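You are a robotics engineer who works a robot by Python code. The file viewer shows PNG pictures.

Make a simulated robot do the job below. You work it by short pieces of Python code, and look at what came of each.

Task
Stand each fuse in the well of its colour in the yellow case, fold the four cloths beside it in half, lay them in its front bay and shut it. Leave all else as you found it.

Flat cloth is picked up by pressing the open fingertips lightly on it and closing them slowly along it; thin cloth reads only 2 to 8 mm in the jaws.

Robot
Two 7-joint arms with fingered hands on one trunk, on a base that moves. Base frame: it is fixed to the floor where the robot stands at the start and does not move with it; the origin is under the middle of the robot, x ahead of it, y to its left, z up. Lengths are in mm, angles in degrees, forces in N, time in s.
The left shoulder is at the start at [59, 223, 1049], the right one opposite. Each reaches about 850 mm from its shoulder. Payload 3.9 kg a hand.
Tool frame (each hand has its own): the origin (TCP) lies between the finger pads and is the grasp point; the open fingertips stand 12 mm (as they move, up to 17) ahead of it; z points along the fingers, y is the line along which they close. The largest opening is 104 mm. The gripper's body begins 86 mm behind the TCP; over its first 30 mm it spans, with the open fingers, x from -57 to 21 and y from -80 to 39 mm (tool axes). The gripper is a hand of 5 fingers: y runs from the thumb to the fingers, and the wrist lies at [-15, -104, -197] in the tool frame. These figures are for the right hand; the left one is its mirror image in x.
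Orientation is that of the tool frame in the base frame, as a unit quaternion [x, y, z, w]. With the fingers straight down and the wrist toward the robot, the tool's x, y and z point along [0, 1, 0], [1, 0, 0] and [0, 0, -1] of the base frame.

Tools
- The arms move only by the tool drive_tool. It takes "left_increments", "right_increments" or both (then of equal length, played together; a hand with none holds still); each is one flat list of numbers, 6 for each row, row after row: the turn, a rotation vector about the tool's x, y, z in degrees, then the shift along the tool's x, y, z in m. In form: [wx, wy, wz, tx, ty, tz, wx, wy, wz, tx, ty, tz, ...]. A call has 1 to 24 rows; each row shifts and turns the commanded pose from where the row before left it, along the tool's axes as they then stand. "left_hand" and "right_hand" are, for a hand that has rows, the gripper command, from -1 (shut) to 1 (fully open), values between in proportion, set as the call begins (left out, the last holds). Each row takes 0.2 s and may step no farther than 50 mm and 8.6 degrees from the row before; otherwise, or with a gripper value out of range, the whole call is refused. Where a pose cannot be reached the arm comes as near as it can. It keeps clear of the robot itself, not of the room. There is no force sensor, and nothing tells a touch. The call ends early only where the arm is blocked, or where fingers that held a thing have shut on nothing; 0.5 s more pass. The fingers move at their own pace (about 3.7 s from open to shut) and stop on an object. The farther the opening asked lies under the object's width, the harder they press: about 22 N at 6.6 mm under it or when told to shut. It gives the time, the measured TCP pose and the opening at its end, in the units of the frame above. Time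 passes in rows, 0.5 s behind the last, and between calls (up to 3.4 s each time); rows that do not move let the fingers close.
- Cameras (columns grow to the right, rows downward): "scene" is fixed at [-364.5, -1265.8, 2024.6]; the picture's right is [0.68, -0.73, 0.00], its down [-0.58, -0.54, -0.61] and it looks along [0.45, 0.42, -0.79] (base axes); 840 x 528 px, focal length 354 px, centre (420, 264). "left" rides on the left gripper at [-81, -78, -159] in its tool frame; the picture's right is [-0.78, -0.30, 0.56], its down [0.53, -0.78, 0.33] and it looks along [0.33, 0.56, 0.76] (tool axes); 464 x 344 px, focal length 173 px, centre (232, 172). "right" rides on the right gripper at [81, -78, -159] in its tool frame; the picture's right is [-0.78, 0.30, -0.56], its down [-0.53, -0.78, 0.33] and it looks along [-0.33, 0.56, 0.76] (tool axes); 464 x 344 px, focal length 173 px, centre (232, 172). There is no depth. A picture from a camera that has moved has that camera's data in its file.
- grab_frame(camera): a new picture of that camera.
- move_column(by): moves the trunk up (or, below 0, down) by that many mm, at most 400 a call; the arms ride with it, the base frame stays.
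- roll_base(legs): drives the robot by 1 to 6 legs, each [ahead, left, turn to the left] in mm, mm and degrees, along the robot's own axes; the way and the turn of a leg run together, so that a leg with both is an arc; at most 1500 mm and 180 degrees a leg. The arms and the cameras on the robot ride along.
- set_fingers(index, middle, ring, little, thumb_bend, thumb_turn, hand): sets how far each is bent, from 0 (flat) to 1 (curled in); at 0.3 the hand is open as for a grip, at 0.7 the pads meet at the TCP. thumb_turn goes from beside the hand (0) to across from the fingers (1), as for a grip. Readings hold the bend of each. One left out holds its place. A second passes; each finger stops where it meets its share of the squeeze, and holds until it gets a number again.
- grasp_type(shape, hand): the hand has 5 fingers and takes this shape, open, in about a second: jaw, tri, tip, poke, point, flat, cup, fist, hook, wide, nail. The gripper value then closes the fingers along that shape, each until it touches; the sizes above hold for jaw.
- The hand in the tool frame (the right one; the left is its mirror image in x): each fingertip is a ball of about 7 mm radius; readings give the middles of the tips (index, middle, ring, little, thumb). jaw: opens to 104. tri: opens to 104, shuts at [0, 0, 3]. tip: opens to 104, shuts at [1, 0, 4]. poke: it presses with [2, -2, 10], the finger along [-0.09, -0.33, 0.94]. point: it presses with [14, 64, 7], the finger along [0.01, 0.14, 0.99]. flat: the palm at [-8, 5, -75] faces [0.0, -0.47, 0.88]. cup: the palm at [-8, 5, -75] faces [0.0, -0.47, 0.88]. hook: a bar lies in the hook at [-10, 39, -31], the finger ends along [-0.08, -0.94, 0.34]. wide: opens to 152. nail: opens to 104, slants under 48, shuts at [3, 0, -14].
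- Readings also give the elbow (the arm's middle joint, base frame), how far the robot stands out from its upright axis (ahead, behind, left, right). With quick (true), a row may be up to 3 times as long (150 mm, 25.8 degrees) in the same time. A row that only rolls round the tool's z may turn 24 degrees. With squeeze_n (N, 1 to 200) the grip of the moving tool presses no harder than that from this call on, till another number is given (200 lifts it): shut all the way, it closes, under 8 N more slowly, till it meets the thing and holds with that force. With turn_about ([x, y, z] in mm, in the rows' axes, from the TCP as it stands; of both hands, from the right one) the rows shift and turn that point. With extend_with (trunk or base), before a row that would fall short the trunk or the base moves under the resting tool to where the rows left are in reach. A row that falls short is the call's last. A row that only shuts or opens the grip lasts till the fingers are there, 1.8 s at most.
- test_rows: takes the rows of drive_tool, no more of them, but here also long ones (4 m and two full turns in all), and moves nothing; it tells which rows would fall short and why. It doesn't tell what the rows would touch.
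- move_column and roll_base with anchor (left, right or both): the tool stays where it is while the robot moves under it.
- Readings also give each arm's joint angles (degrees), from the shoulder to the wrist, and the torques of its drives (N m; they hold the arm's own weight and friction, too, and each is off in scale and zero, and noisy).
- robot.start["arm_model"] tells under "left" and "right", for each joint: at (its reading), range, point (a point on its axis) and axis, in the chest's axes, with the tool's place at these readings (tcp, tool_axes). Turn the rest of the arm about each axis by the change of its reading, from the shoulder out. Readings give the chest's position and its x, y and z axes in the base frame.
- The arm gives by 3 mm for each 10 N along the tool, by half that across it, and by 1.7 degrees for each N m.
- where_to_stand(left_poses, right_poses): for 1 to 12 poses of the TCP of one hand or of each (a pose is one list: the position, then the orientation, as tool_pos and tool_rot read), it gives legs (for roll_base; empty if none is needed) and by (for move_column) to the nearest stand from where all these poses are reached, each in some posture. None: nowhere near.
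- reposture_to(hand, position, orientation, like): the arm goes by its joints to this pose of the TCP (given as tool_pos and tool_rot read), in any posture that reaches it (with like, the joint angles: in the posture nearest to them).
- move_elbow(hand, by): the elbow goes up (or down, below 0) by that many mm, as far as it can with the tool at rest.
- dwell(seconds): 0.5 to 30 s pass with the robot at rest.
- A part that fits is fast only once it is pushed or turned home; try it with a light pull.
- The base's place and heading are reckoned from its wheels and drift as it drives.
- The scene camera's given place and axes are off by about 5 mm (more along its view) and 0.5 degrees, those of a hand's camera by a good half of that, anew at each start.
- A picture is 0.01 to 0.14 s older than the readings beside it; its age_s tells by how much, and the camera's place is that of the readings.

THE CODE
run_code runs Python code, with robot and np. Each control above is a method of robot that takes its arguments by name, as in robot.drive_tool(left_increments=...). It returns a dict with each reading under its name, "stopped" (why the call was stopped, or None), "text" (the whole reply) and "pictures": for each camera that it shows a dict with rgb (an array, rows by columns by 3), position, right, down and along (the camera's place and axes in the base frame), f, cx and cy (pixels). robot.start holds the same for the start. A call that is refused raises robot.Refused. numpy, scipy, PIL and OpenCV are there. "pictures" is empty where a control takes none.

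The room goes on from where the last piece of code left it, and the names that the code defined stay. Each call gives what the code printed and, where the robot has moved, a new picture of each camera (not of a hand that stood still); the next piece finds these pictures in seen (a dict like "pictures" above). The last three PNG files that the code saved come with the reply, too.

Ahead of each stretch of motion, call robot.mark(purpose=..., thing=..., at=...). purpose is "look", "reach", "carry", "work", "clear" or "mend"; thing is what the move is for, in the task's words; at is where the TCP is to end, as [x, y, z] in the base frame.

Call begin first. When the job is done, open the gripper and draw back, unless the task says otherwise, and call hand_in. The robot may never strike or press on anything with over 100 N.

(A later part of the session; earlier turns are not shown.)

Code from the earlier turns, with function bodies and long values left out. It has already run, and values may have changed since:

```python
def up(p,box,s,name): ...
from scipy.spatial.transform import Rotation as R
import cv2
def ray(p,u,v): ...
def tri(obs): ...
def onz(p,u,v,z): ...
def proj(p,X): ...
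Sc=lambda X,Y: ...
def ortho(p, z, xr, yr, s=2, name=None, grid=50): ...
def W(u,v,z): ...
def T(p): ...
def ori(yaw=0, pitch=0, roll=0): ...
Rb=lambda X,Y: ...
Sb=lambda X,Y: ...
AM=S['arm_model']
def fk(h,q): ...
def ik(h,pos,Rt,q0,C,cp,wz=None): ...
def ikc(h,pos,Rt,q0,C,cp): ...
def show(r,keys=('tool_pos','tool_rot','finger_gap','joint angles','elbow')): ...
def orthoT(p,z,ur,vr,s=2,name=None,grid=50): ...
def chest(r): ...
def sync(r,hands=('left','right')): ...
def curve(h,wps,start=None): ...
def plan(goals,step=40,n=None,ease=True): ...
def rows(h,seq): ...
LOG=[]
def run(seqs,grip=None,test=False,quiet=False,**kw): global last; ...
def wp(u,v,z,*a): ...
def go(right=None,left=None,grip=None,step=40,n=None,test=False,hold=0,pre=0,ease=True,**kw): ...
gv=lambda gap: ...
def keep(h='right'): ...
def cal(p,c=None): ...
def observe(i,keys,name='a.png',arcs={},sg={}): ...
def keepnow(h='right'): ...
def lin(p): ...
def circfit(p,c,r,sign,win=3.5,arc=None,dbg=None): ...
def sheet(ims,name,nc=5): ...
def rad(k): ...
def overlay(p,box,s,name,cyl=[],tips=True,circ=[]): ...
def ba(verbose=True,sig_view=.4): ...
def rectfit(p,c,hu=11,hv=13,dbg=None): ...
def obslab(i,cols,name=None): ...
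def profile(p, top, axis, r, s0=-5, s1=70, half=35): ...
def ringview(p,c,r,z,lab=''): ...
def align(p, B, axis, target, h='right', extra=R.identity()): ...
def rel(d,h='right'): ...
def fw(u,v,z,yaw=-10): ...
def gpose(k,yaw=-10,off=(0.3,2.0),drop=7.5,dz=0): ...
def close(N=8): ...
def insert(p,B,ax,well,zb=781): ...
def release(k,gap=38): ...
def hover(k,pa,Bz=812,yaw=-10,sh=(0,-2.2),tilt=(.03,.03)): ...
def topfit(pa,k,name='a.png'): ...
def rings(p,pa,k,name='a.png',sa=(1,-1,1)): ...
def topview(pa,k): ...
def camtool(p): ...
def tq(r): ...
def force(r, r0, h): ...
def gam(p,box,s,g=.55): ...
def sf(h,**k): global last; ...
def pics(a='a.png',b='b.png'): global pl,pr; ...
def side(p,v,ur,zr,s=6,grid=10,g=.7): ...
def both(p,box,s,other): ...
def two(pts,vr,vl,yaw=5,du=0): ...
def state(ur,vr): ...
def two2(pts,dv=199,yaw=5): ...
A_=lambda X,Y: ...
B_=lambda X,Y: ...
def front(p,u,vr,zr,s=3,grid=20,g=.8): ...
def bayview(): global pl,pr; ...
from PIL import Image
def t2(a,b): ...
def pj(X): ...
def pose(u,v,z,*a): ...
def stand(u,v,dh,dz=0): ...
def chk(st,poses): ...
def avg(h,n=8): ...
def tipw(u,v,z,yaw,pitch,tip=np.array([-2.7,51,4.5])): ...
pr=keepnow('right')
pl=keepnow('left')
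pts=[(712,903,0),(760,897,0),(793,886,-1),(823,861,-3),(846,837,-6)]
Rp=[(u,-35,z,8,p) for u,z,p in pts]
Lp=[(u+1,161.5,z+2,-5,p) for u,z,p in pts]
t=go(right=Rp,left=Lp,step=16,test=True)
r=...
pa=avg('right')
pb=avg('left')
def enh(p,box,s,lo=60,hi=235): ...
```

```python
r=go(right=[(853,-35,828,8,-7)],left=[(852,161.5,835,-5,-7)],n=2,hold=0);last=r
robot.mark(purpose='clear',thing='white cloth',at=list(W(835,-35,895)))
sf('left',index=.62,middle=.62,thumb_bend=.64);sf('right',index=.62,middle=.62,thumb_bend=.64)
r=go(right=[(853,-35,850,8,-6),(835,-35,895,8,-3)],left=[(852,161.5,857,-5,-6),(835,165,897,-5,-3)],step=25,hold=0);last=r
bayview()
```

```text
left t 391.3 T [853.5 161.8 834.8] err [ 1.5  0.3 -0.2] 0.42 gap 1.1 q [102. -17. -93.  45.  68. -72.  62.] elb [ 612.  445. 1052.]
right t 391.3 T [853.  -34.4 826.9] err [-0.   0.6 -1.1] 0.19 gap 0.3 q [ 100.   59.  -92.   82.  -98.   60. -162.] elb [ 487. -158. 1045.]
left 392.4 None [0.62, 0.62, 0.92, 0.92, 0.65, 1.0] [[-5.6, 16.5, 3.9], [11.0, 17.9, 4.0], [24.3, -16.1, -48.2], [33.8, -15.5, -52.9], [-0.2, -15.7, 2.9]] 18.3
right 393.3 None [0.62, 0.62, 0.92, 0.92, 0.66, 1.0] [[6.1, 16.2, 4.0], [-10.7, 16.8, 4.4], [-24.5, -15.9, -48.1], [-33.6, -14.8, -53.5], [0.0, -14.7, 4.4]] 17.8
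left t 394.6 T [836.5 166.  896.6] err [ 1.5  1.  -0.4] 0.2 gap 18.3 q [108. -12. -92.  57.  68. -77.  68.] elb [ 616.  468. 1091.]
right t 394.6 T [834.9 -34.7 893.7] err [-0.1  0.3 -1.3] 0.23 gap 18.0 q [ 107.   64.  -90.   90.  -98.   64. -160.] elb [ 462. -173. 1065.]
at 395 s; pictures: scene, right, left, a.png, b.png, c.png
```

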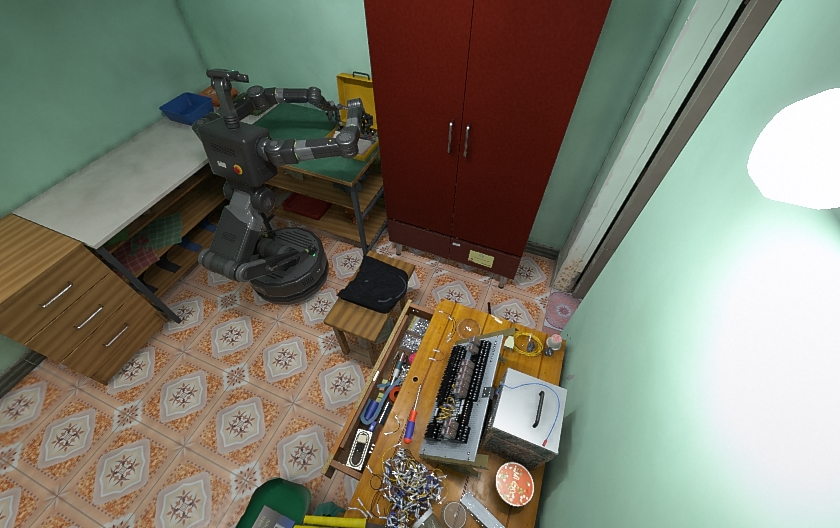

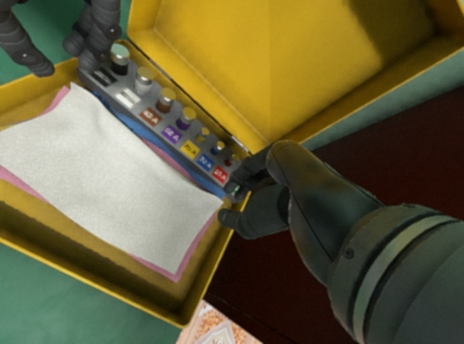

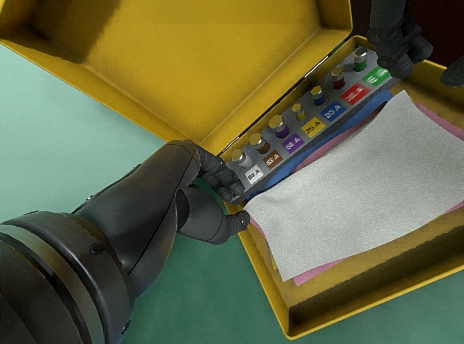

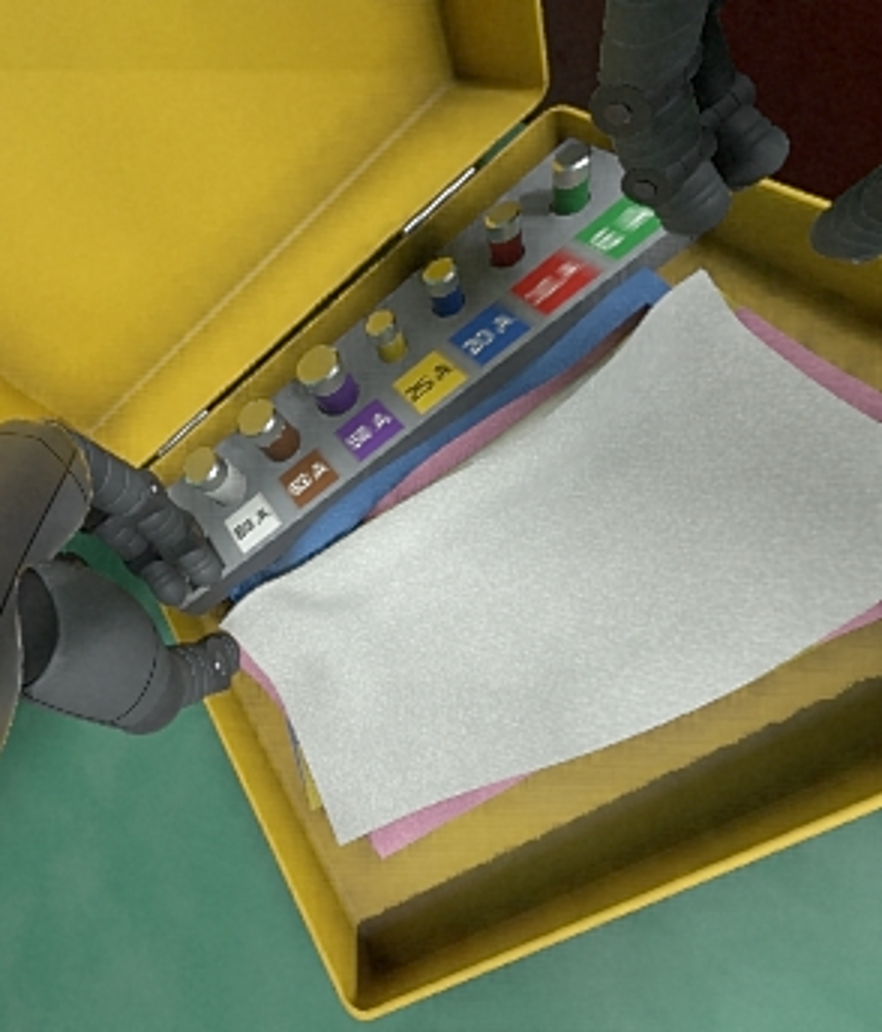

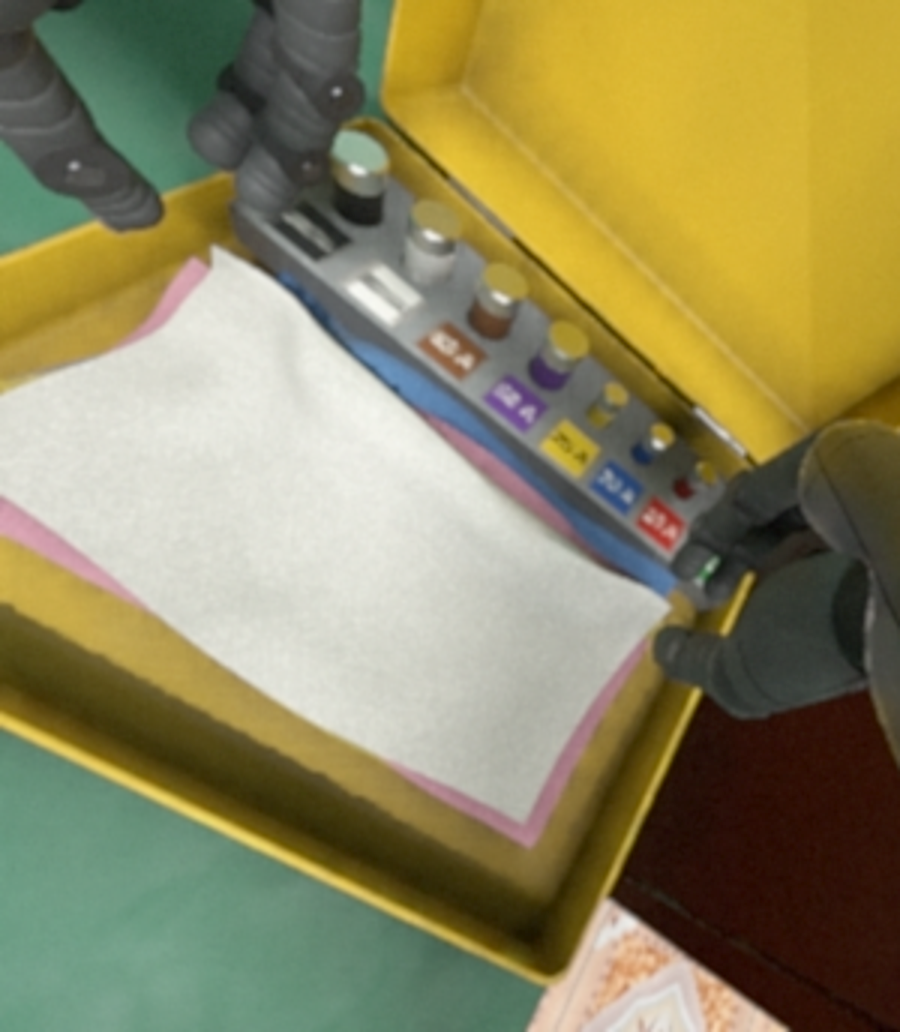

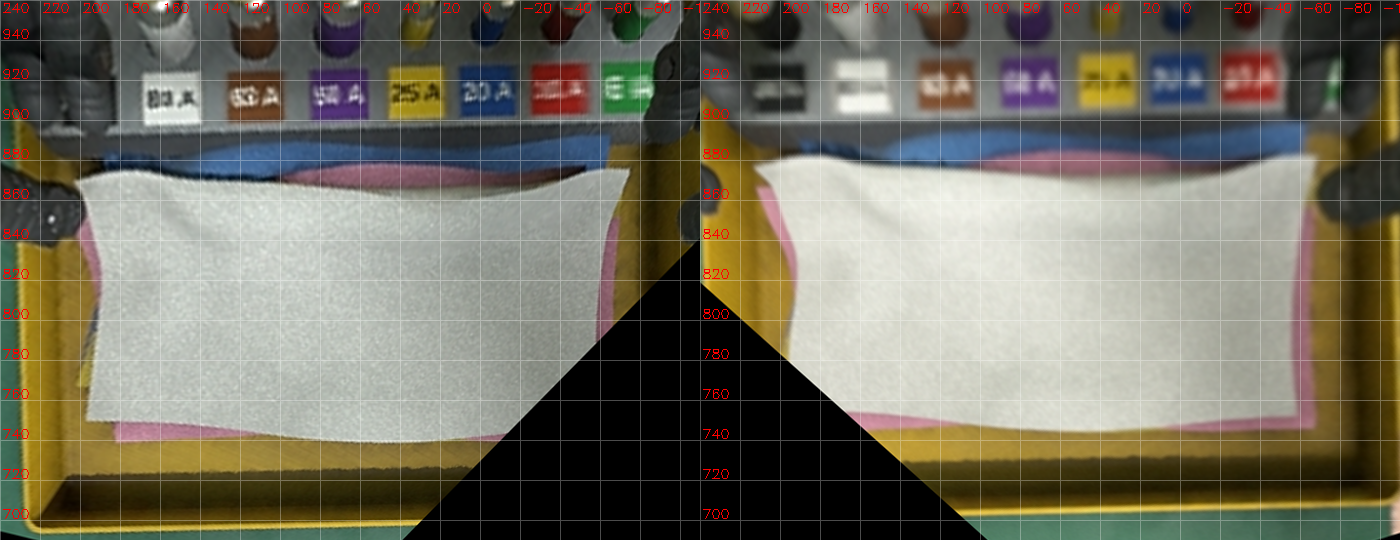

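```python
L=cal(pl);Rr=cal(pr)
print('fold-left',t2((170+220/3,624/3),(214/3,245/3)),'fold-right',t2((170+704/3,268/3),(670/3,604/3)))
HU,HZ=985,819
def barpos(a,rad=305,off=20):
    a=np.radians(a);return HU-rad*np.cos(a)+off*np.sin(a),HZ+rad*np.sin(a)+off*np.cos(a)
poses=[]
for a,p in ((93,35),(70,35),(45,40),(20,45),(0,50)):
    u,z=barpos(a);P,Q=wp(u,62,z,0,p);poses.append(list(P)+list(Q.as_quat()));print(a,round(u),round(z))
w=robot.where_to_stand(right_poses=poses);print(w['text'])
ps=robot.grab_frame(camera='scene')['pictures']['scene']
Image.fromarray(gam(ps,(310,55,400,175),9,.8)).save('a.png')
```

```text
fold-left (array([857.1, 186.8, 827.2]), [1.6, 1.6]) fold-right (array([855.1, -45.2, 842. ]), [1.6, 1.6])
93 1021 1123
70 899 1112
45 783 1049
20 705 942
0 680 839
legs: [[75.0, 75.0, 0.0]]
by: 100.0
at 395 s; pictures: scene, a.png
```

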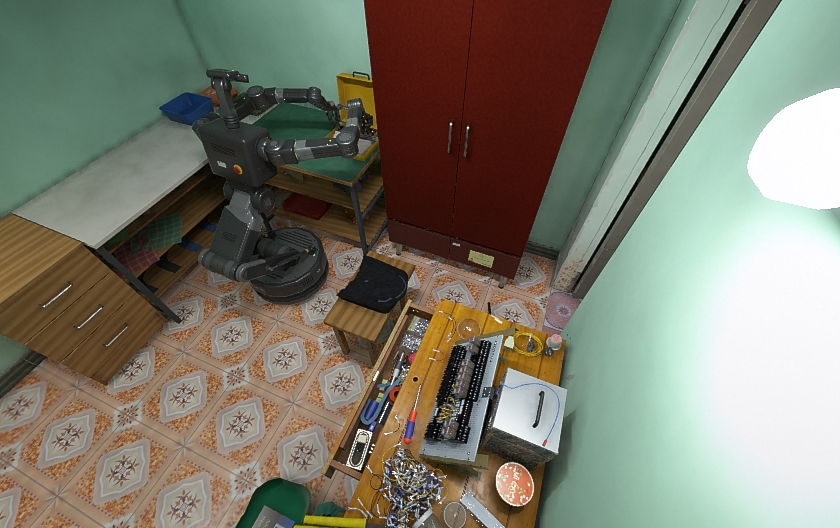

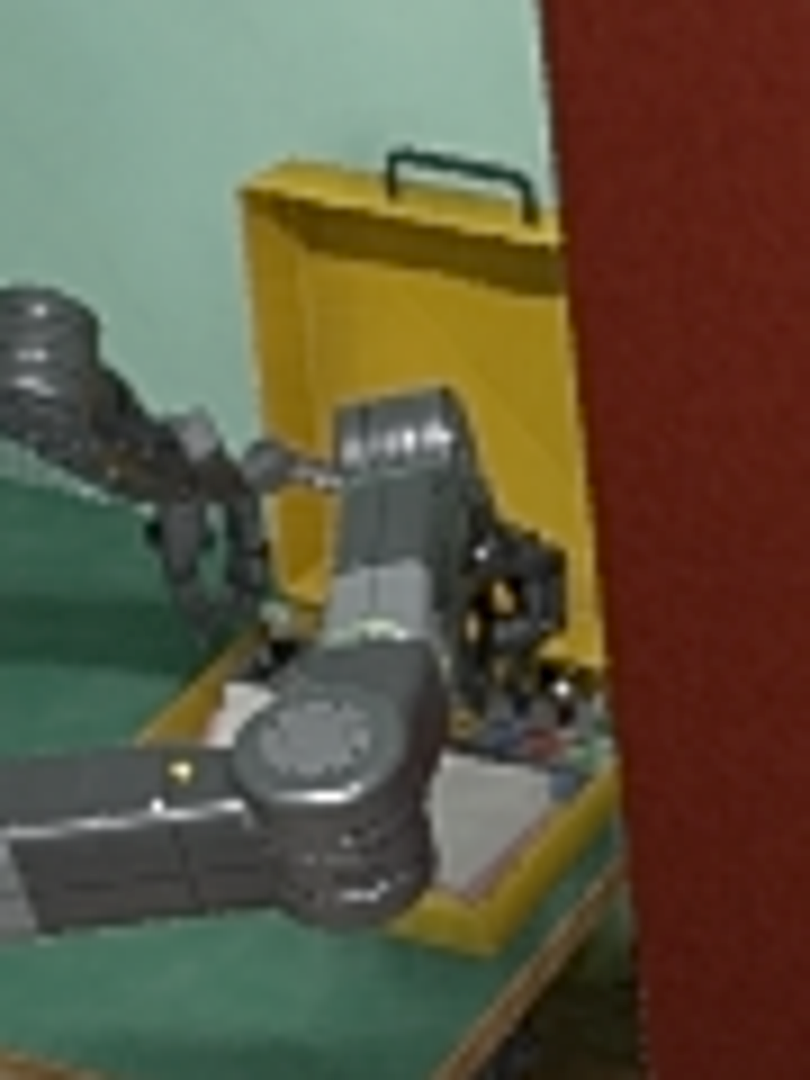

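```python
seenz={}
for r_ in LOG:
    if 'chest position' in r_:
        x,y,hd=r_['robot x, y, heading'];c=np.array(r_['chest position']);d=R.from_euler('z',-hd,degrees=True).apply(c-[x,y,0])
        seenz[round(c[2]/10)]=(d.round(0),round(np.degrees(np.arcsin(-r_['chest axes'][0][2])),1))
for k in sorted(seenz): print(seenz[k])
Cc,cp=chest(last);print(AM['right']['range'])
for dz in (0,80,150):
  for ps_ in ((35,35,38,42,45),(45,45,45,45,45),(25,25,30,30,30)):
    q=np.array(last['right_joint angles']);print('dz',dz,ps_)
    for a,p in zip((93,70,45,20,0),ps_):
        u,z=barpos(a);P,Q=wp(u,62,z,0,p)
        q,e,el=ikc('right',P,Q.as_matrix(),q,Cc,cp+[0,0,dz]);print('   ',a,q.astype(int).tolist(),e,el)
```

```text
(array([  21.,   -7., 1051.]), np.float64(10.2))
(array([-1.500e+01, -1.000e+00,  1.163e+03]), np.float64(2.8))
[[-66.0, 170.0], [-23.0, 147.0], [-147.0, 147.0], [2.0, 144.0], [-164.0, 164.0], [-115.0, 115.0], [-172.0, 172.0]]
dz 0 (35, 35, 38, 42, 45)
    93 [122, 37, -96, 65, -119, 43, -137] 0.0 [ 557.  -76. 1145.]
    70 [120, 55, -85, 100, -130, 59, -125] 0.0 [ 494. -151. 1113.]
    45 [104, 72, -73, 131, -141, 67, -114] 0.0 [ 422. -198. 1057.]
    20 [21, 77, -11, 144, -164, 57, -111] 27.8 [ 338. -210.  969.]
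    0 [-11, 17, 13, 144, -164, 41, -172] 10.9 [211.   9. 746.]
dz 0 (45, 45, 45, 45, 45)
    93 [118, 42, -93, 74, -140, 38, -121] 0.0 [ 549.  -96. 1121.]
    70 [113, 58, -81, 107, -145, 55, -117] 0.0 [ 486. -162. 1087.]
    45 [92, 73, -64, 134, -153, 65, -110] 0.0 [ 415. -201. 1035.]
    20 [11, 60, 2, 144, -164, 57, -129] 29.9 [ 327. -174.  878.]
    0 [-11, 17, 13, 144, -164, 41, -172] 10.9 [211.   9. 746.]
dz 0 (25, 25, 30, 30, 30)
    93 [123, 31, -93, 53, -106, 52, -152] 0.0 [ 573.  -45. 1155.]
    70 [124, 51, -87, 92, -117, 65, -134] 0.0 [ 507. -134. 1133.]
    45 [112, 69, -77, 126, -129, 71, -119] 0.0 [ 433. -192. 1075.]
    20 [105, 83, -89, 144, -146, 65, -106] 10.2 [ 365. -214. 1049.]
    0 [2, 48, 2, 144, -164, 64, -141] 17.7 [ 291. -133.  822.]
dz 80 (35, 35, 38, 42, 45)
    93 [115, 41, -97, 73, -132, 39, -125] 0.0 [ 556.  -93. 1188.]
    70 [109, 58, -85, 106, -141, 56, -118] 0.0 [ 489. -161. 1154.]
    45 [76, 73, -59, 134, -158, 64, -110] 0.0 [ 412. -199. 1085.]
    20 [2, 17, 11, 144, -164, 57, -172] 7.1 [278.   9. 812.]
    0 [-18, 19, 10, 134, -164, 25, -172] 16.0 [174.   2. 842.]
dz 80 (45, 45, 45, 45, 45)
    93 [104, 44, -85, 79, -154, 38, -115] 0.0 [ 551. -108. 1143.]
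    70 [94, 60, -73, 111, -159, 54, -112] 0.0 [ 483. -167. 1111.]
    45 [32, 33, -1, 136, -164, 72, -156] 2.0 [425. -68. 875.]
    20 [-1, 17, 12, 144, -164, 51, -172] 6.6 [262.   9. 814.]
    0 [-18, 19, 10, 134, -164, 25, -172] 16.0 [174.   2. 842.]
dz 80 (25, 25, 30, 30, 30)
    93 [117, 36, -97, 63, -113, 46, -142] 0.0 [ 569.  -70. 1203.]
    70 [116, 55, -89, 99, -126, 60, -126] 0.0 [ 501. -149. 1178.]
    45 [95, 72, -75, 131, -144, 66, -112] 0.0 [ 423. -198. 1118.]
    20 [14, 57, -8, 144, -164, 69, -130] 4.1 [ 334. -163.  942.]
    0 [-9, 18, 10, 139, -164, 54, -172] 7.8 [223.   5. 823.]
dz 150 (35, 35, 38, 42, 45)
    93 [105, 43, -93, 76, -144, 38, -118] 0.0 [ 557. -100. 1216.]
    70 [95, 59, -80, 108, -153, 54, -113] 0.0 [ 487. -165. 1180.]
    45 [24, 27, 1, 133, -164, 70, -163] 4.2 [396. -38. 915.]
    20 [-9, 18, 10, 137, -164, 40, -172] 11.6 [223.   3. 894.]
    0 [-20, 20, 6, 122, -164, 11, -172] 22.2 [168.  -3. 917.]
dz 150 (45, 45, 45, 45, 45)
    93 [76, 39, -50, 80, -164, 41, -133] 1.3 [ 551.  -85. 1095.]
    70 [49, 38, -19, 111, -164, 58, -149] 6.4 [ 482.  -88. 1000.]
    45 [19, 19, 7, 133, -164, 60, -172] 7.5 [371.   3. 890.]
    20 [-10, 18, 10, 136, -164, 34, -172] 13.3 [214.   3. 897.]
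    0 [-20, 20, 6, 122, -164, 11, -172] 22.2 [168.  -3. 917.]
dz 150 (25, 25, 30, 30, 30)
    93 [112, 38, -99, 68, -122, 41, -133] 0.0 [ 568.  -80. 1244.]
    70 [107, 57, -89, 103, -136, 56, -120] 0.0 [ 498. -156. 1216.]
    45 [70, 71, -62, 131, -158, 63, -110] 0.0 [ 415. -196. 1139.]
    20 [1, 18, 9, 139, -164, 63, -172] 5.5 [274.   6. 884.]
    0 [-14, 20, 6, 128, -164, 38, -172] 14.3 [197.  -2. 904.]
at 395 s; pictures: none, as the robot has not moved
```

```python
lo=np.array([x[0] for x in AM['right']['range']]);hi=np.array([x[1] for x in AM['right']['range']])
res=[]
for du in (0,-50,-100):
  for dv in (0,60,120):
    for yaw in (0,10):
      for ps_ in ((35,35,36,38,40),(50,47,44,42,40)):
        q=np.array(last['right_joint angles']);m=[];E=0;qs=[]
        for a,p in zip((93,70,45,20,0),ps_):
            u,z=barpos(a);P,Q=wp(u,62,z,yaw,p)
            q,e,el=ikc('right',P,Q.as_matrix(),q,Cc,cp+W(du,dv,0));m.append(np.minimum(q-lo,hi-q).min());E=max(E,e);qs.append(q.astype(int).tolist())
        res.append((E,min(m),du,dv,yaw,ps_,qs))
for x in sorted(res,key=lambda x:(x[0]>.5,-x[1]))[:14]: print(x[:6],x[6][0],x[6][3],x[6][4])
```

```text
(0, np.float64(2.0), -50, 0, 10, (50, 47, 44, 42, 40)) [120, 35, -105, 55, -118, 12, -138] [21, 63, -5, 137, -155, 51, -134] [0, 45, 3, 136, -162, 43, -150]
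(0, np.float64(0.0), 0, 120, 0, (35, 35, 36, 38, 40)) [120, 44, -92, 55, -102, 38, -163] [108, 106, -99, 137, -154, 35, -115] [146, 127, -147, 136, -164, 28, -135]
(0, np.float64(0.0), 0, 120, 0, (50, 47, 44, 42, 40)) [116, 52, -93, 68, -132, 22, -134] [120, 108, -112, 138, -161, 33, -113] [146, 127, -147, 136, -164, 28, -135]
(0, np.float64(0.0), -50, 60, 0, (35, 35, 36, 38, 40)) [119, 30, -92, 39, -100, 36, -165] [16, 71, 1, 136, -154, 55, -125] [-4, 40, 12, 135, -164, 46, -151]
(0, np.float64(0.0), -50, 60, 0, (50, 47, 44, 42, 40)) [116, 39, -96, 56, -136, 22, -128] [12, 63, 6, 137, -158, 55, -132] [-4, 40, 12, 135, -164, 46, -151]
(0, np.float64(0.0), -100, 60, 0, (50, 47, 44, 42, 40)) [113, 23, -94, 26, -95, 14, -171] [29, 64, -12, 127, -160, 52, -129] [8, 40, 4, 127, -164, 46, -153]
(np.float64(23.3), np.float64(0.0), 0, 0, 0, (35, 35, 36, 38, 40)) [122, 37, -96, 65, -119, 43, -137] [102, 85, -93, 144, -160, 57, -100] [-7, 18, 12, 144, -164, 50, -171]
(np.float64(27.8), np.float64(0.0), 0, 0, 0, (50, 47, 44, 42, 40)) [112, 43, -87, 77, -151, 38, -116] [21, 77, -11, 144, -164, 57, -111] [-7, 18, 12, 144, -164, 50, -171]
(np.float64(36.3), np.float64(0.0), 0, 0, 10, (35, 35, 36, 38, 40)) [120, 39, -92, 62, -103, 37, -159] [96, 92, -89, 144, -160, 42, -105] [141, 109, -147, 143, -164, 29, -122]
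(np.float64(36.3), np.float64(0.0), 0, 0, 10, (50, 47, 44, 42, 40)) [114, 46, -90, 74, -135, 24, -130] [154, 97, -147, 144, -164, 40, -108] [141, 109, -147, 143, -164, 29, -122]
(np.float64(27.0), np.float64(0.0), 0, 60, 0, (35, 35, 36, 38, 40)) [122, 42, -95, 62, -112, 40, -148] [96, 98, -88, 144, -163, 47, -102] [144, 121, -147, 142, -164, 34, -129]
(np.float64(27.0), np.float64(0.0), 0, 60, 0, (50, 47, 44, 42, 40)) [112, 48, -87, 74, -144, 31, -124] [151, 105, -141, 144, -164, 47, -113] [144, 121, -147, 142, -164, 34, -129]
(np.float64(8.6), np.float64(0.0), 0, 60, 10, (35, 35, 36, 38, 40)) [122, 42, -95, 57, -90, 35, -172] [104, 102, -96, 140, -153, 31, -116] [141, 118, -147, 138, -164, 23, -130]
(np.float64(8.6), np.float64(0.0), 0, 60, 10, (50, 47, 44, 42, 40)) [122, 49, -103, 69, -116, 14, -142] [118, 104, -111, 140, -162, 29, -112] [141, 118, -147, 138, -164, 23, -130]
at 395 s; pictures: none, as the robot has not moved
```

```python
def arcchk(du,dv,dz,yaws,ps_,v=62,angs=(93,70,45,30,15,0)):
    q=np.array(last['right_joint angles']);m=[];E=0;qs=[];els=[]
    for a,p,y in zip(angs,ps_,yaws):
        u,z=barpos(a);P,Q=wp(u,v,z,y,p)
        q,e,el=ikc('right',P,Q.as_matrix(),q,Cc,cp+W(du,dv,dz));m.append(np.minimum(q-lo,hi-q).min());E=max(E,e);qs.append(q.astype(int).tolist());els.append(el)
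    return E,min(m),qs,els
res=[]
for du,dv in ((0,0),(0,100),(-40,0),(-40,100),(-70,0),(-70,60)):
    for yaws in ((0,)*6,(0,4,8,10,12,12),(0,8,15,20,22,22)):
      for ps_ in ((40,35,30,28,26,25),(45,40,35,33,32,32)):
        E,m,qs,els=arcchk(du,dv,0,yaws,ps_,v=45);res.append((E,m,du,dv,yaws[-1],ps_[-1],qs))
for x in sorted(res,key=lambda x:(x[0]>.5,-x[1]))[:22]: print(x[:6],x[6][0],x[6][3],x[6][5])
```

```text
(0, np.float64(19.0), -70, 0, 22, 25) [119, 26, -99, 39, -107, 29, -153] [101, 77, -78, 117, -112, 42, -150] [56, 83, -58, 125, -138, 28, -137]
(0, np.float64(18.0), -70, 0, 22, 32) [119, 29, -103, 46, -119, 23, -137] [98, 80, -77, 119, -118, 36, -145] [12, 77, -13, 126, -144, 25, -141]
(0, np.float64(15.0), -70, 0, 12, 25) [119, 26, -99, 39, -107, 29, -153] [100, 75, -76, 122, -127, 52, -132] [29, 75, -27, 129, -149, 45, -130]
(0, np.float64(14.0), 0, 100, 12, 25) [121, 47, -96, 61, -109, 31, -154] [29, 120, -24, 124, -114, 12, -131] [86, 105, -93, 130, -141, 17, -132]
(0, np.float64(14.0), -40, 0, 22, 25) [121, 33, -100, 54, -118, 32, -139] [96, 82, -72, 123, -112, 43, -148] [9, 86, -12, 130, -140, 28, -136]
(0, np.float64(13.0), 0, 100, 12, 32) [121, 49, -98, 65, -119, 25, -143] [43, 111, -34, 126, -123, 16, -129] [113, 110, -120, 130, -149, 14, -134]
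(0, np.float64(10.0), -70, 0, 12, 32) [119, 29, -103, 46, -119, 23, -137] [92, 77, -70, 124, -134, 48, -127] [10, 64, -6, 131, -154, 43, -139]
(0, np.float64(9.0), -40, 0, 12, 25) [121, 33, -100, 54, -118, 32, -139] [96, 79, -71, 128, -126, 54, -130] [9, 74, -8, 135, -149, 46, -132]
(0, np.float64(8.0), -40, 0, 12, 32) [119, 36, -99, 59, -131, 29, -128] [87, 81, -64, 130, -134, 49, -126] [-2, 62, 4, 136, -154, 43, -141]
(0, np.float64(8.0), -40, 100, 12, 32) [119, 41, -100, 49, -104, 21, -158] [24, 108, -15, 119, -124, 17, -128] [115, 101, -122, 124, -156, 15, -123]
(0, np.float64(7.0), 0, 0, 22, 25) [121, 41, -96, 69, -127, 38, -131] [82, 88, -56, 130, -111, 44, -147] [80, 96, -87, 137, -152, 24, -123]
(0, np.float64(7.0), -70, 60, 22, 32) [117, 31, -99, 39, -102, 21, -160] [90, 85, -69, 113, -101, 31, -165] [80, 92, -89, 119, -150, 7, -127]
(0, np.float64(5.0), 0, 100, 0, 25) [121, 47, -96, 61, -109, 31, -154] [40, 106, -24, 129, -125, 37, -121] [98, 104, -105, 136, -159, 35, -111]
(0, np.float64(5.0), -70, 60, 0, 32) [117, 31, -99, 39, -102, 21, -160] [88, 81, -66, 123, -138, 52, -124] [2, 60, 4, 130, -159, 49, -136]
(0, np.float64(4.0), -70, 0, 0, 25) [119, 26, -99, 39, -107, 29, -153] [102, 72, -78, 125, -136, 64, -118] [38, 71, -37, 133, -160, 61, -116]
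(0, np.float64(3.0), -40, 0, 0, 25) [121, 33, -100, 54, -118, 32, -139] [100, 75, -74, 131, -135, 66, -117] [22, 70, -21, 139, -161, 63, -119]
(0, np.float64(3.0), -40, 100, 0, 25) [117, 38, -92, 43, -98, 29, -169] [79, 88, -54, 122, -124, 50, -135] [81, 96, -87, 130, -160, 35, -107]
(0, np.float64(3.0), -40, 100, 12, 25) [117, 38, -92, 43, -98, 29, -169] [15, 118, -11, 117, -114, 12, -129] [75, 98, -81, 124, -141, 18, -130]
(0, np.float64(0.0), 0, 0, 12, 25) [121, 41, -96, 69, -127, 38, -131] [88, 85, -61, 135, -125, 55, -129] [92, 93, -100, 142, -164, 39, -107]
(0, np.float64(0.0), 0, 0, 22, 32) [118, 43, -93, 73, -138, 37, -124] [23, 103, -8, 132, -126, 24, -127] [124, 101, -134, 137, -164, 20, -120]
(0, np.float64(0.0), 0, 100, 0, 32) [121, 49, -98, 65, -119, 25, -143] [66, 101, -47, 131, -133, 39, -121] [132, 113, -136, 137, -164, 34, -120]
(0, np.float64(0.0), -40, 0, 0, 32) [119, 36, -99, 59, -131, 29, -128] [92, 77, -69, 133, -143, 64, -114] [6, 35, 5, 140, -164, 66, -155]
at 395 s; pictures: none, as the robot has not moved
```

```python
robot.mark(purpose='reach',thing='lid of the yellow case',at=list(W(915,45,1150)))
r=robot.roll_base(legs=[[-55,0,0]]);last=r;print(r['stopped'],r['robot x, y, heading'],T(r['right_tool_pos']).round(1),T(r['left_tool_pos']).round(1));sync(r)
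Rp=[(800,-10,1020,5,18),(915,45,1150,0,40)];Lp=[(765,270,960,-20,15),(745,400,1000,-40,40)]
t=go(right=Rp,left=Lp,step=40,test=True)
if 'every row is in reach' in t['text']:
    r=go(right=Rp,left=Lp,step=40,hold=0);last=r
    pr=keepnow('right');pl=keepnow('left')
    Image.fromarray(gam(pl,(170,0,464,344),3,.8)).save('a.png');Image.fromarray(gam(pr,(100,100,400,344),4,.8)).save('b.png')
```

```text
None [70.4, 379.1, 19.2] [781.7 -34.5 893.6] [782.6 166.6 896. ]
9 rows: every row is in reach
left fingertips at the last pose, as now bent (base frame): [[585.0, 609.0, 1008.0], [592.0, 625.0, 1009.0], [541.0, 658.0, 1027.0], [542.0, 669.0, 1031.0], [563.0, 624.0, 988.0]]
right fingertips at the last pose, as now bent (base frame): [[862.0, 352.0, 1159.0], [868.0, 336.0, 1159.0], [816.0, 304.0, 1178.0], [817.0, 294.0, 1182.0], [841.0, 338.0, 1138.0]]
left t 398.6 T [ 743.2  400.3 1000.7] err [-1.8  0.3  0.7] 0.22 gap 18.3 q [107.  55. -89. 121.  38. -31.  60.] elb [ 455.  815. 1067.]
right t 398.6 T [ 914.3   45.6 1151.7] err [-0.7  0.6  1.7] 0.25 gap 18.0 q [ 118.   48.  -82.   82. -130.   50. -134.] elb [ 470. -118. 1117.]
at 399 s; pictures: scene, right, left, a.png, b.png
```

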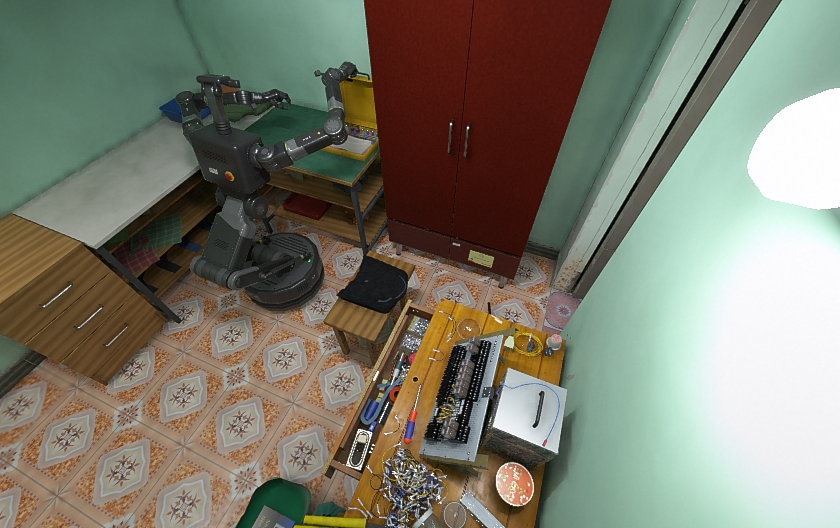

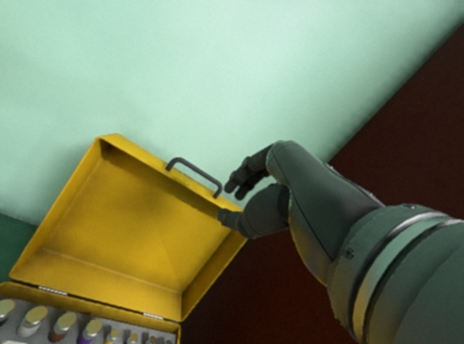

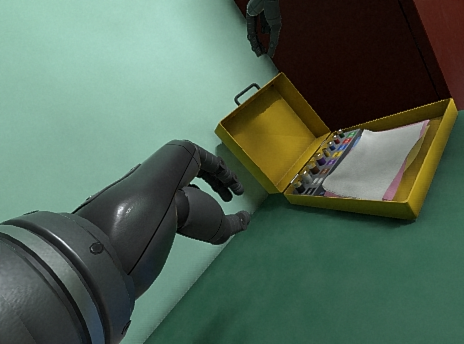

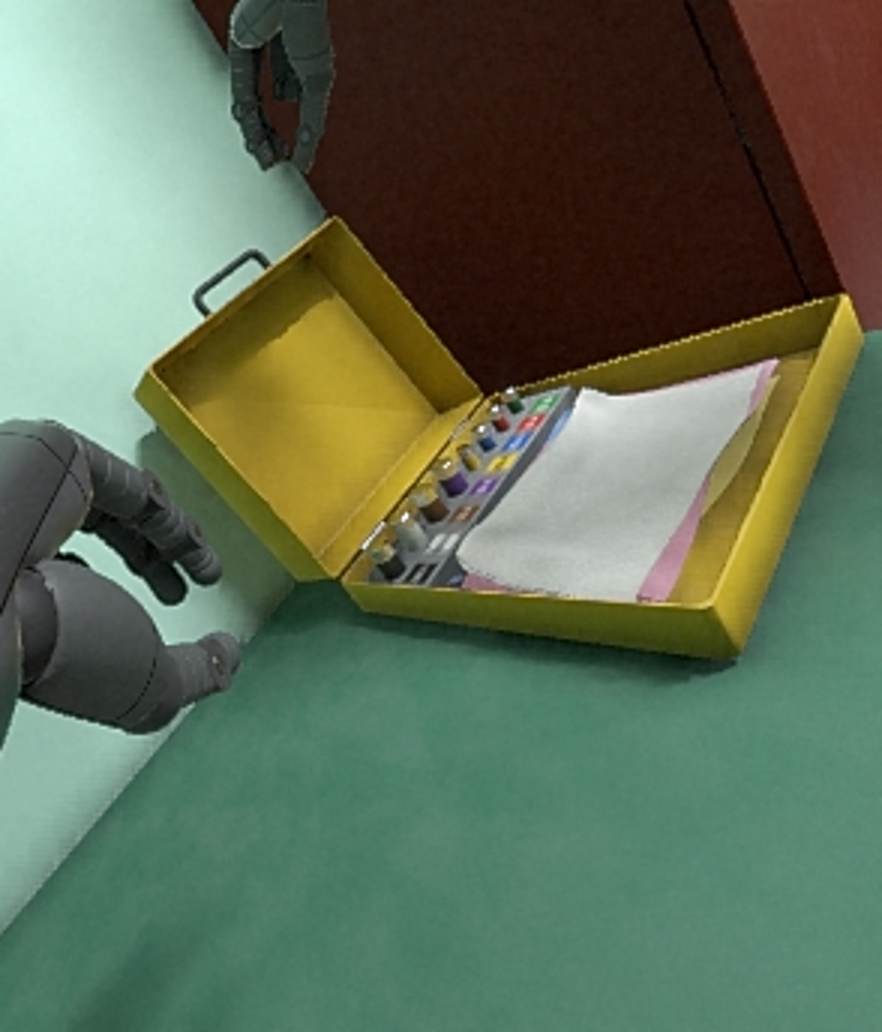

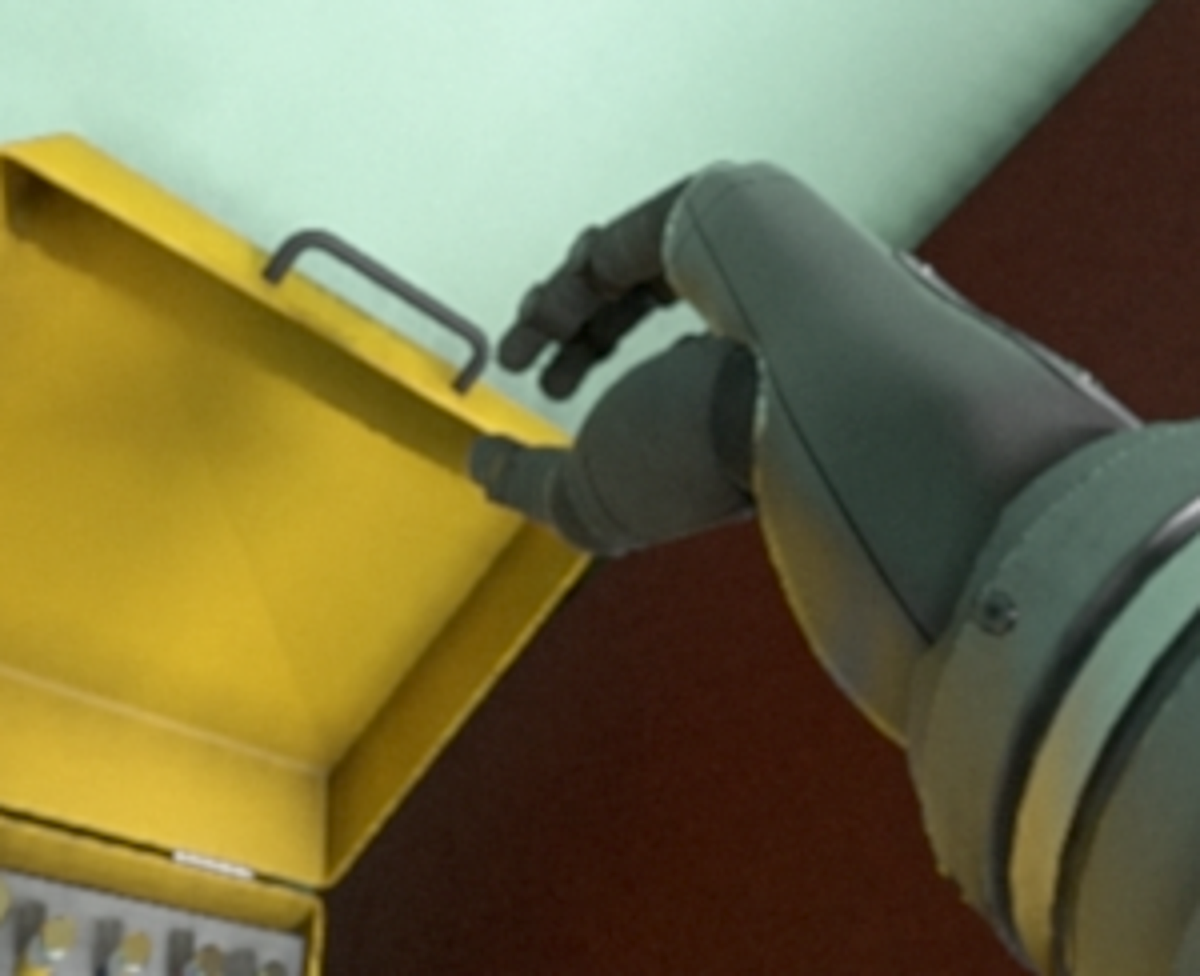

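```python
pa=avg('right');pb=avg('left')
Image.fromarray(gam(pb,(205,60,345,210),8,.7)).save('a.png')
Image.fromarray(gam(pa,(85,120,250,250),7,.8)).save('b.png')
Image.fromarray(gam(pb,(270,85,464,230),6,.8)).save('c.png')
```

```text
at 399 s; pictures: a.png, b.png, c.png
```

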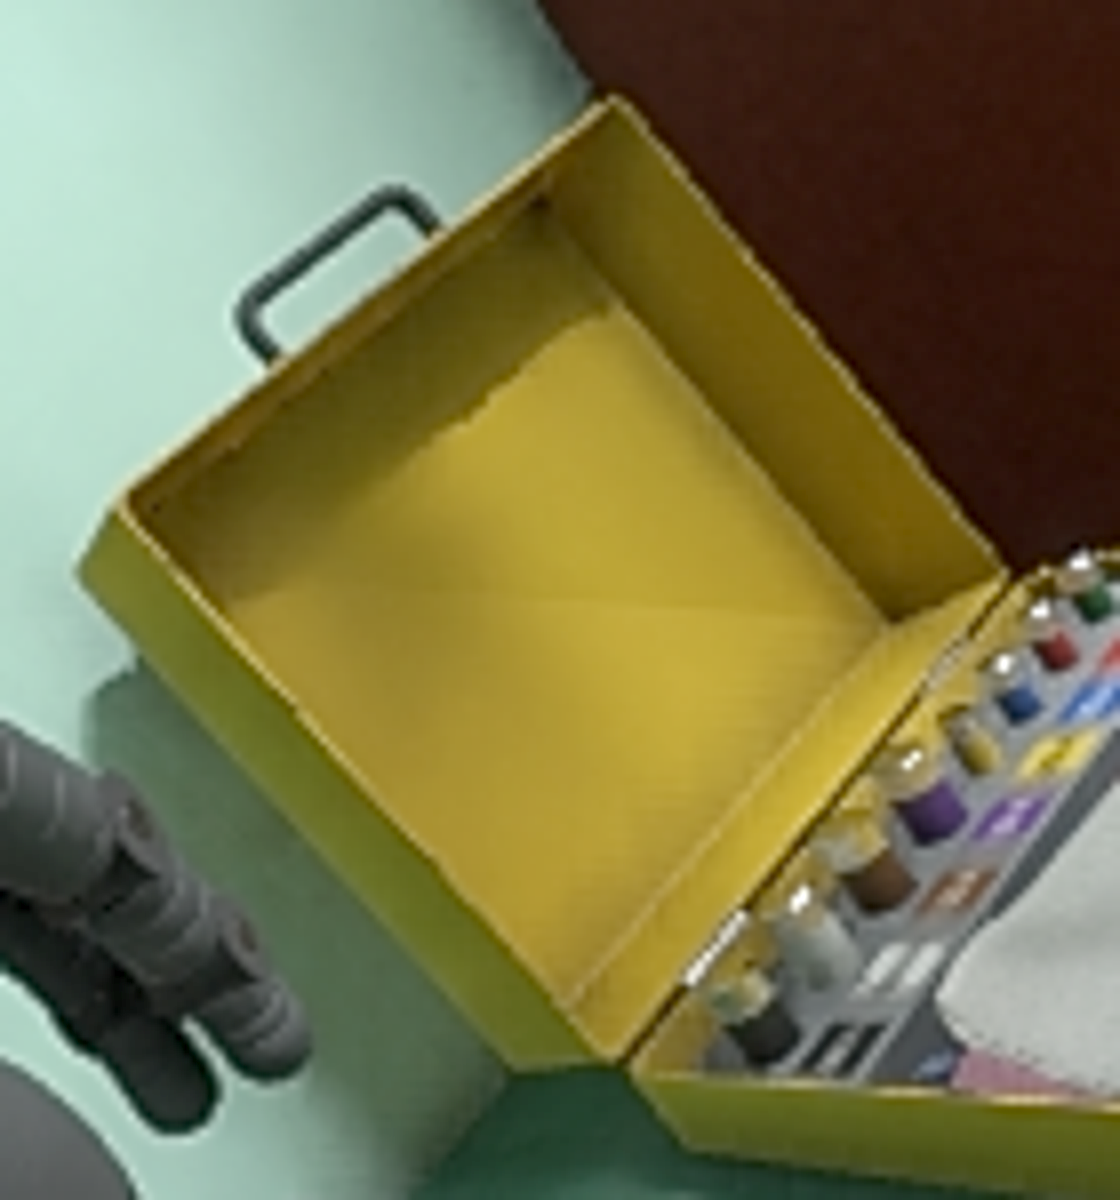

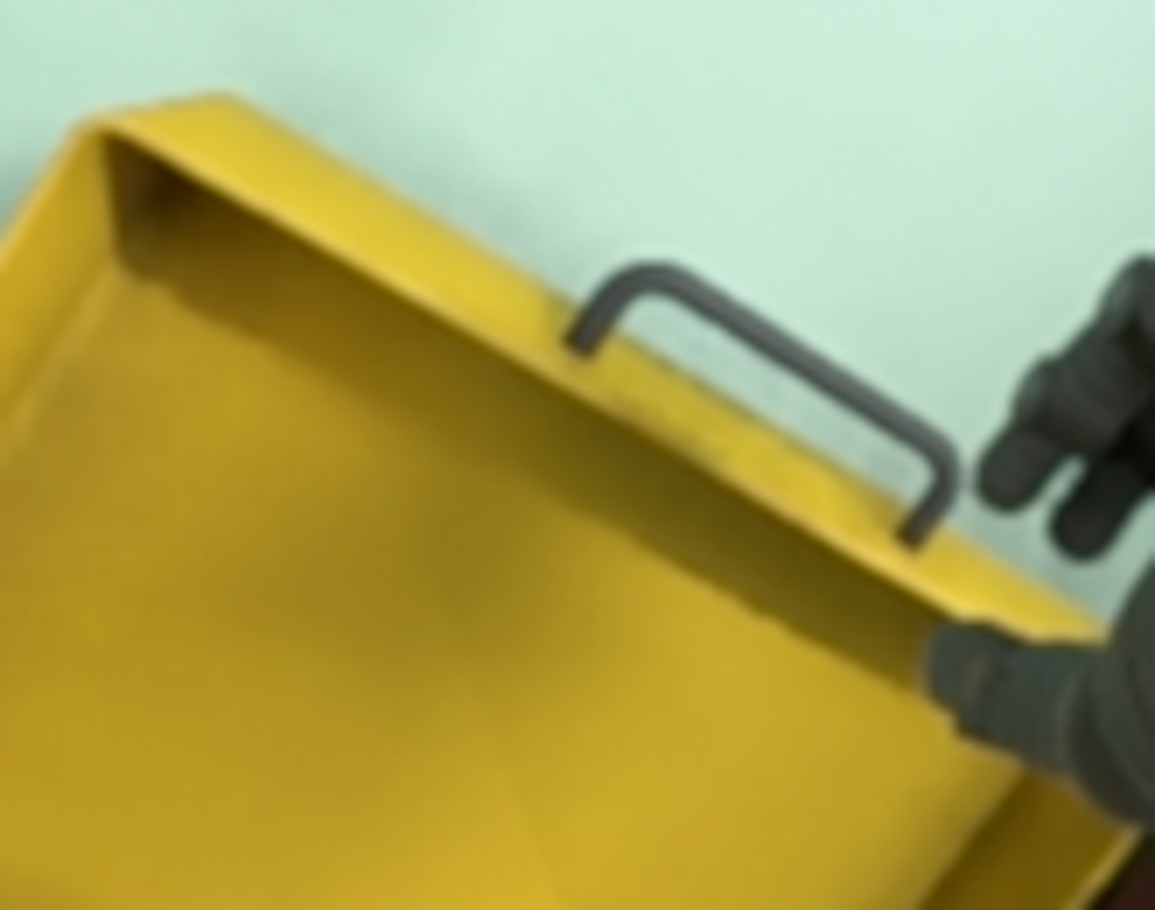

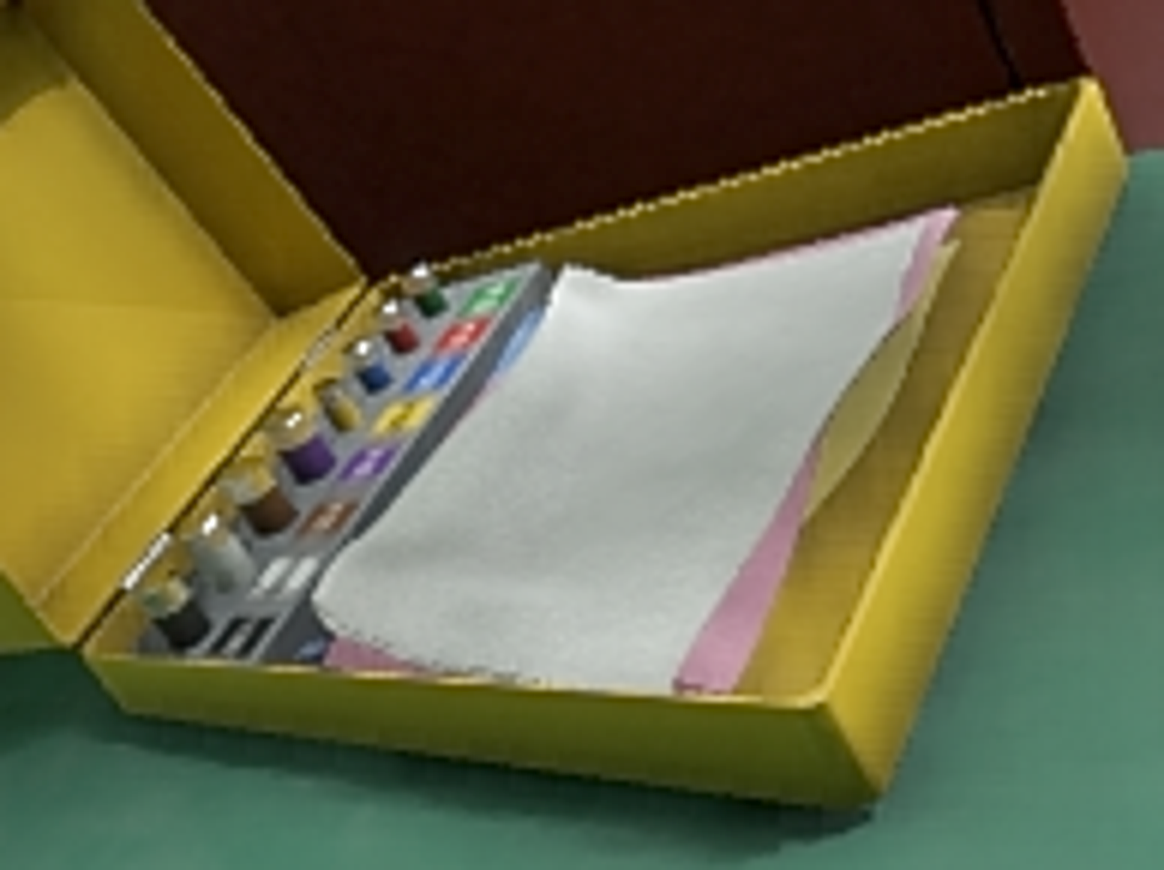

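```python
L=cal(pb);Rr=cal(pa)
A=lambda x,y:(205+x/8,60+y/8);B=lambda x,y:(85+x/7,120+y/7)
for nm,a,b in (('rim TL',A(122,497),B(88,124)),('back TL',A(76,575),B(225,94)),('handle L',A(238,312),B(642,262)),('handle R',A(397,192),B(958,462)),('hinge L',A(715,945),(52.5,291)),('hinge R',A(945,662),(153.3,316)),('rim BR',A(1003,575),(182,321))):
    print(nm,t2(a,b))
print('white fold R',T(tri([(L,270+565/6,85+265/6),(cal(pl0) if 'pl0' in globals() else L,270+565/6,85+265/6)])[0]) if False else '')
Image.fromarray(side(pb,60,(950,1080),(1060,1150),8,10)).save('a.png')
for nm,px in (('foot L',B(580,350)),('foot R',B(908,540))):
    print(nm,[(z,T(onz(Rr,*px,z)).round(0).tolist()) for z in (1080,1085,1090,1095)])
for nm,px in (('case FL',(270+822/6,85+705/6)),('case FR',(270+1088/6,85+78/6))): print(nm,T(onz(L,*px,819)).round(0))
```

```text
rim TL (array([1010.1,  215.4, 1090. ]), [0.9, 0.9])
back TL (array([1078.8,  217.1, 1080.8]), [1.3, 1.3])
handle L (array([1037. ,  114.6, 1118.1]), [1.5, 1.5])
handle R (array([1038.5,   19. , 1118. ]), [2.3, 2.3])
hinge L (array([976.2, 153.2, 825.2]), [3.0, 3.0])
hinge R (array([980.7, -26.1, 825.1]), [3.9, 3.9])
rim BR (array([986.7, -91.2, 826.3]), [3.0, 3.0])
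white fold R 
foot L [(1080, [1063.0, 114.0, 1080.0]), (1085, [1052.0, 115.0, 1085.0]), (1090, [1041.0, 115.0, 1090.0]), (1095, [1030.0, 116.0, 1095.0])]
foot R [(1080, [1068.0, 6.0, 1080.0]), (1085, [1057.0, 10.0, 1085.0]), (1090, [1046.0, 15.0, 1090.0]), (1095, [1035.0, 19.0, 1095.0])]
case FL [702. 210. 819.]
case FR [ 711. -101.  819.]
at 399 s; pictures: a.png
```

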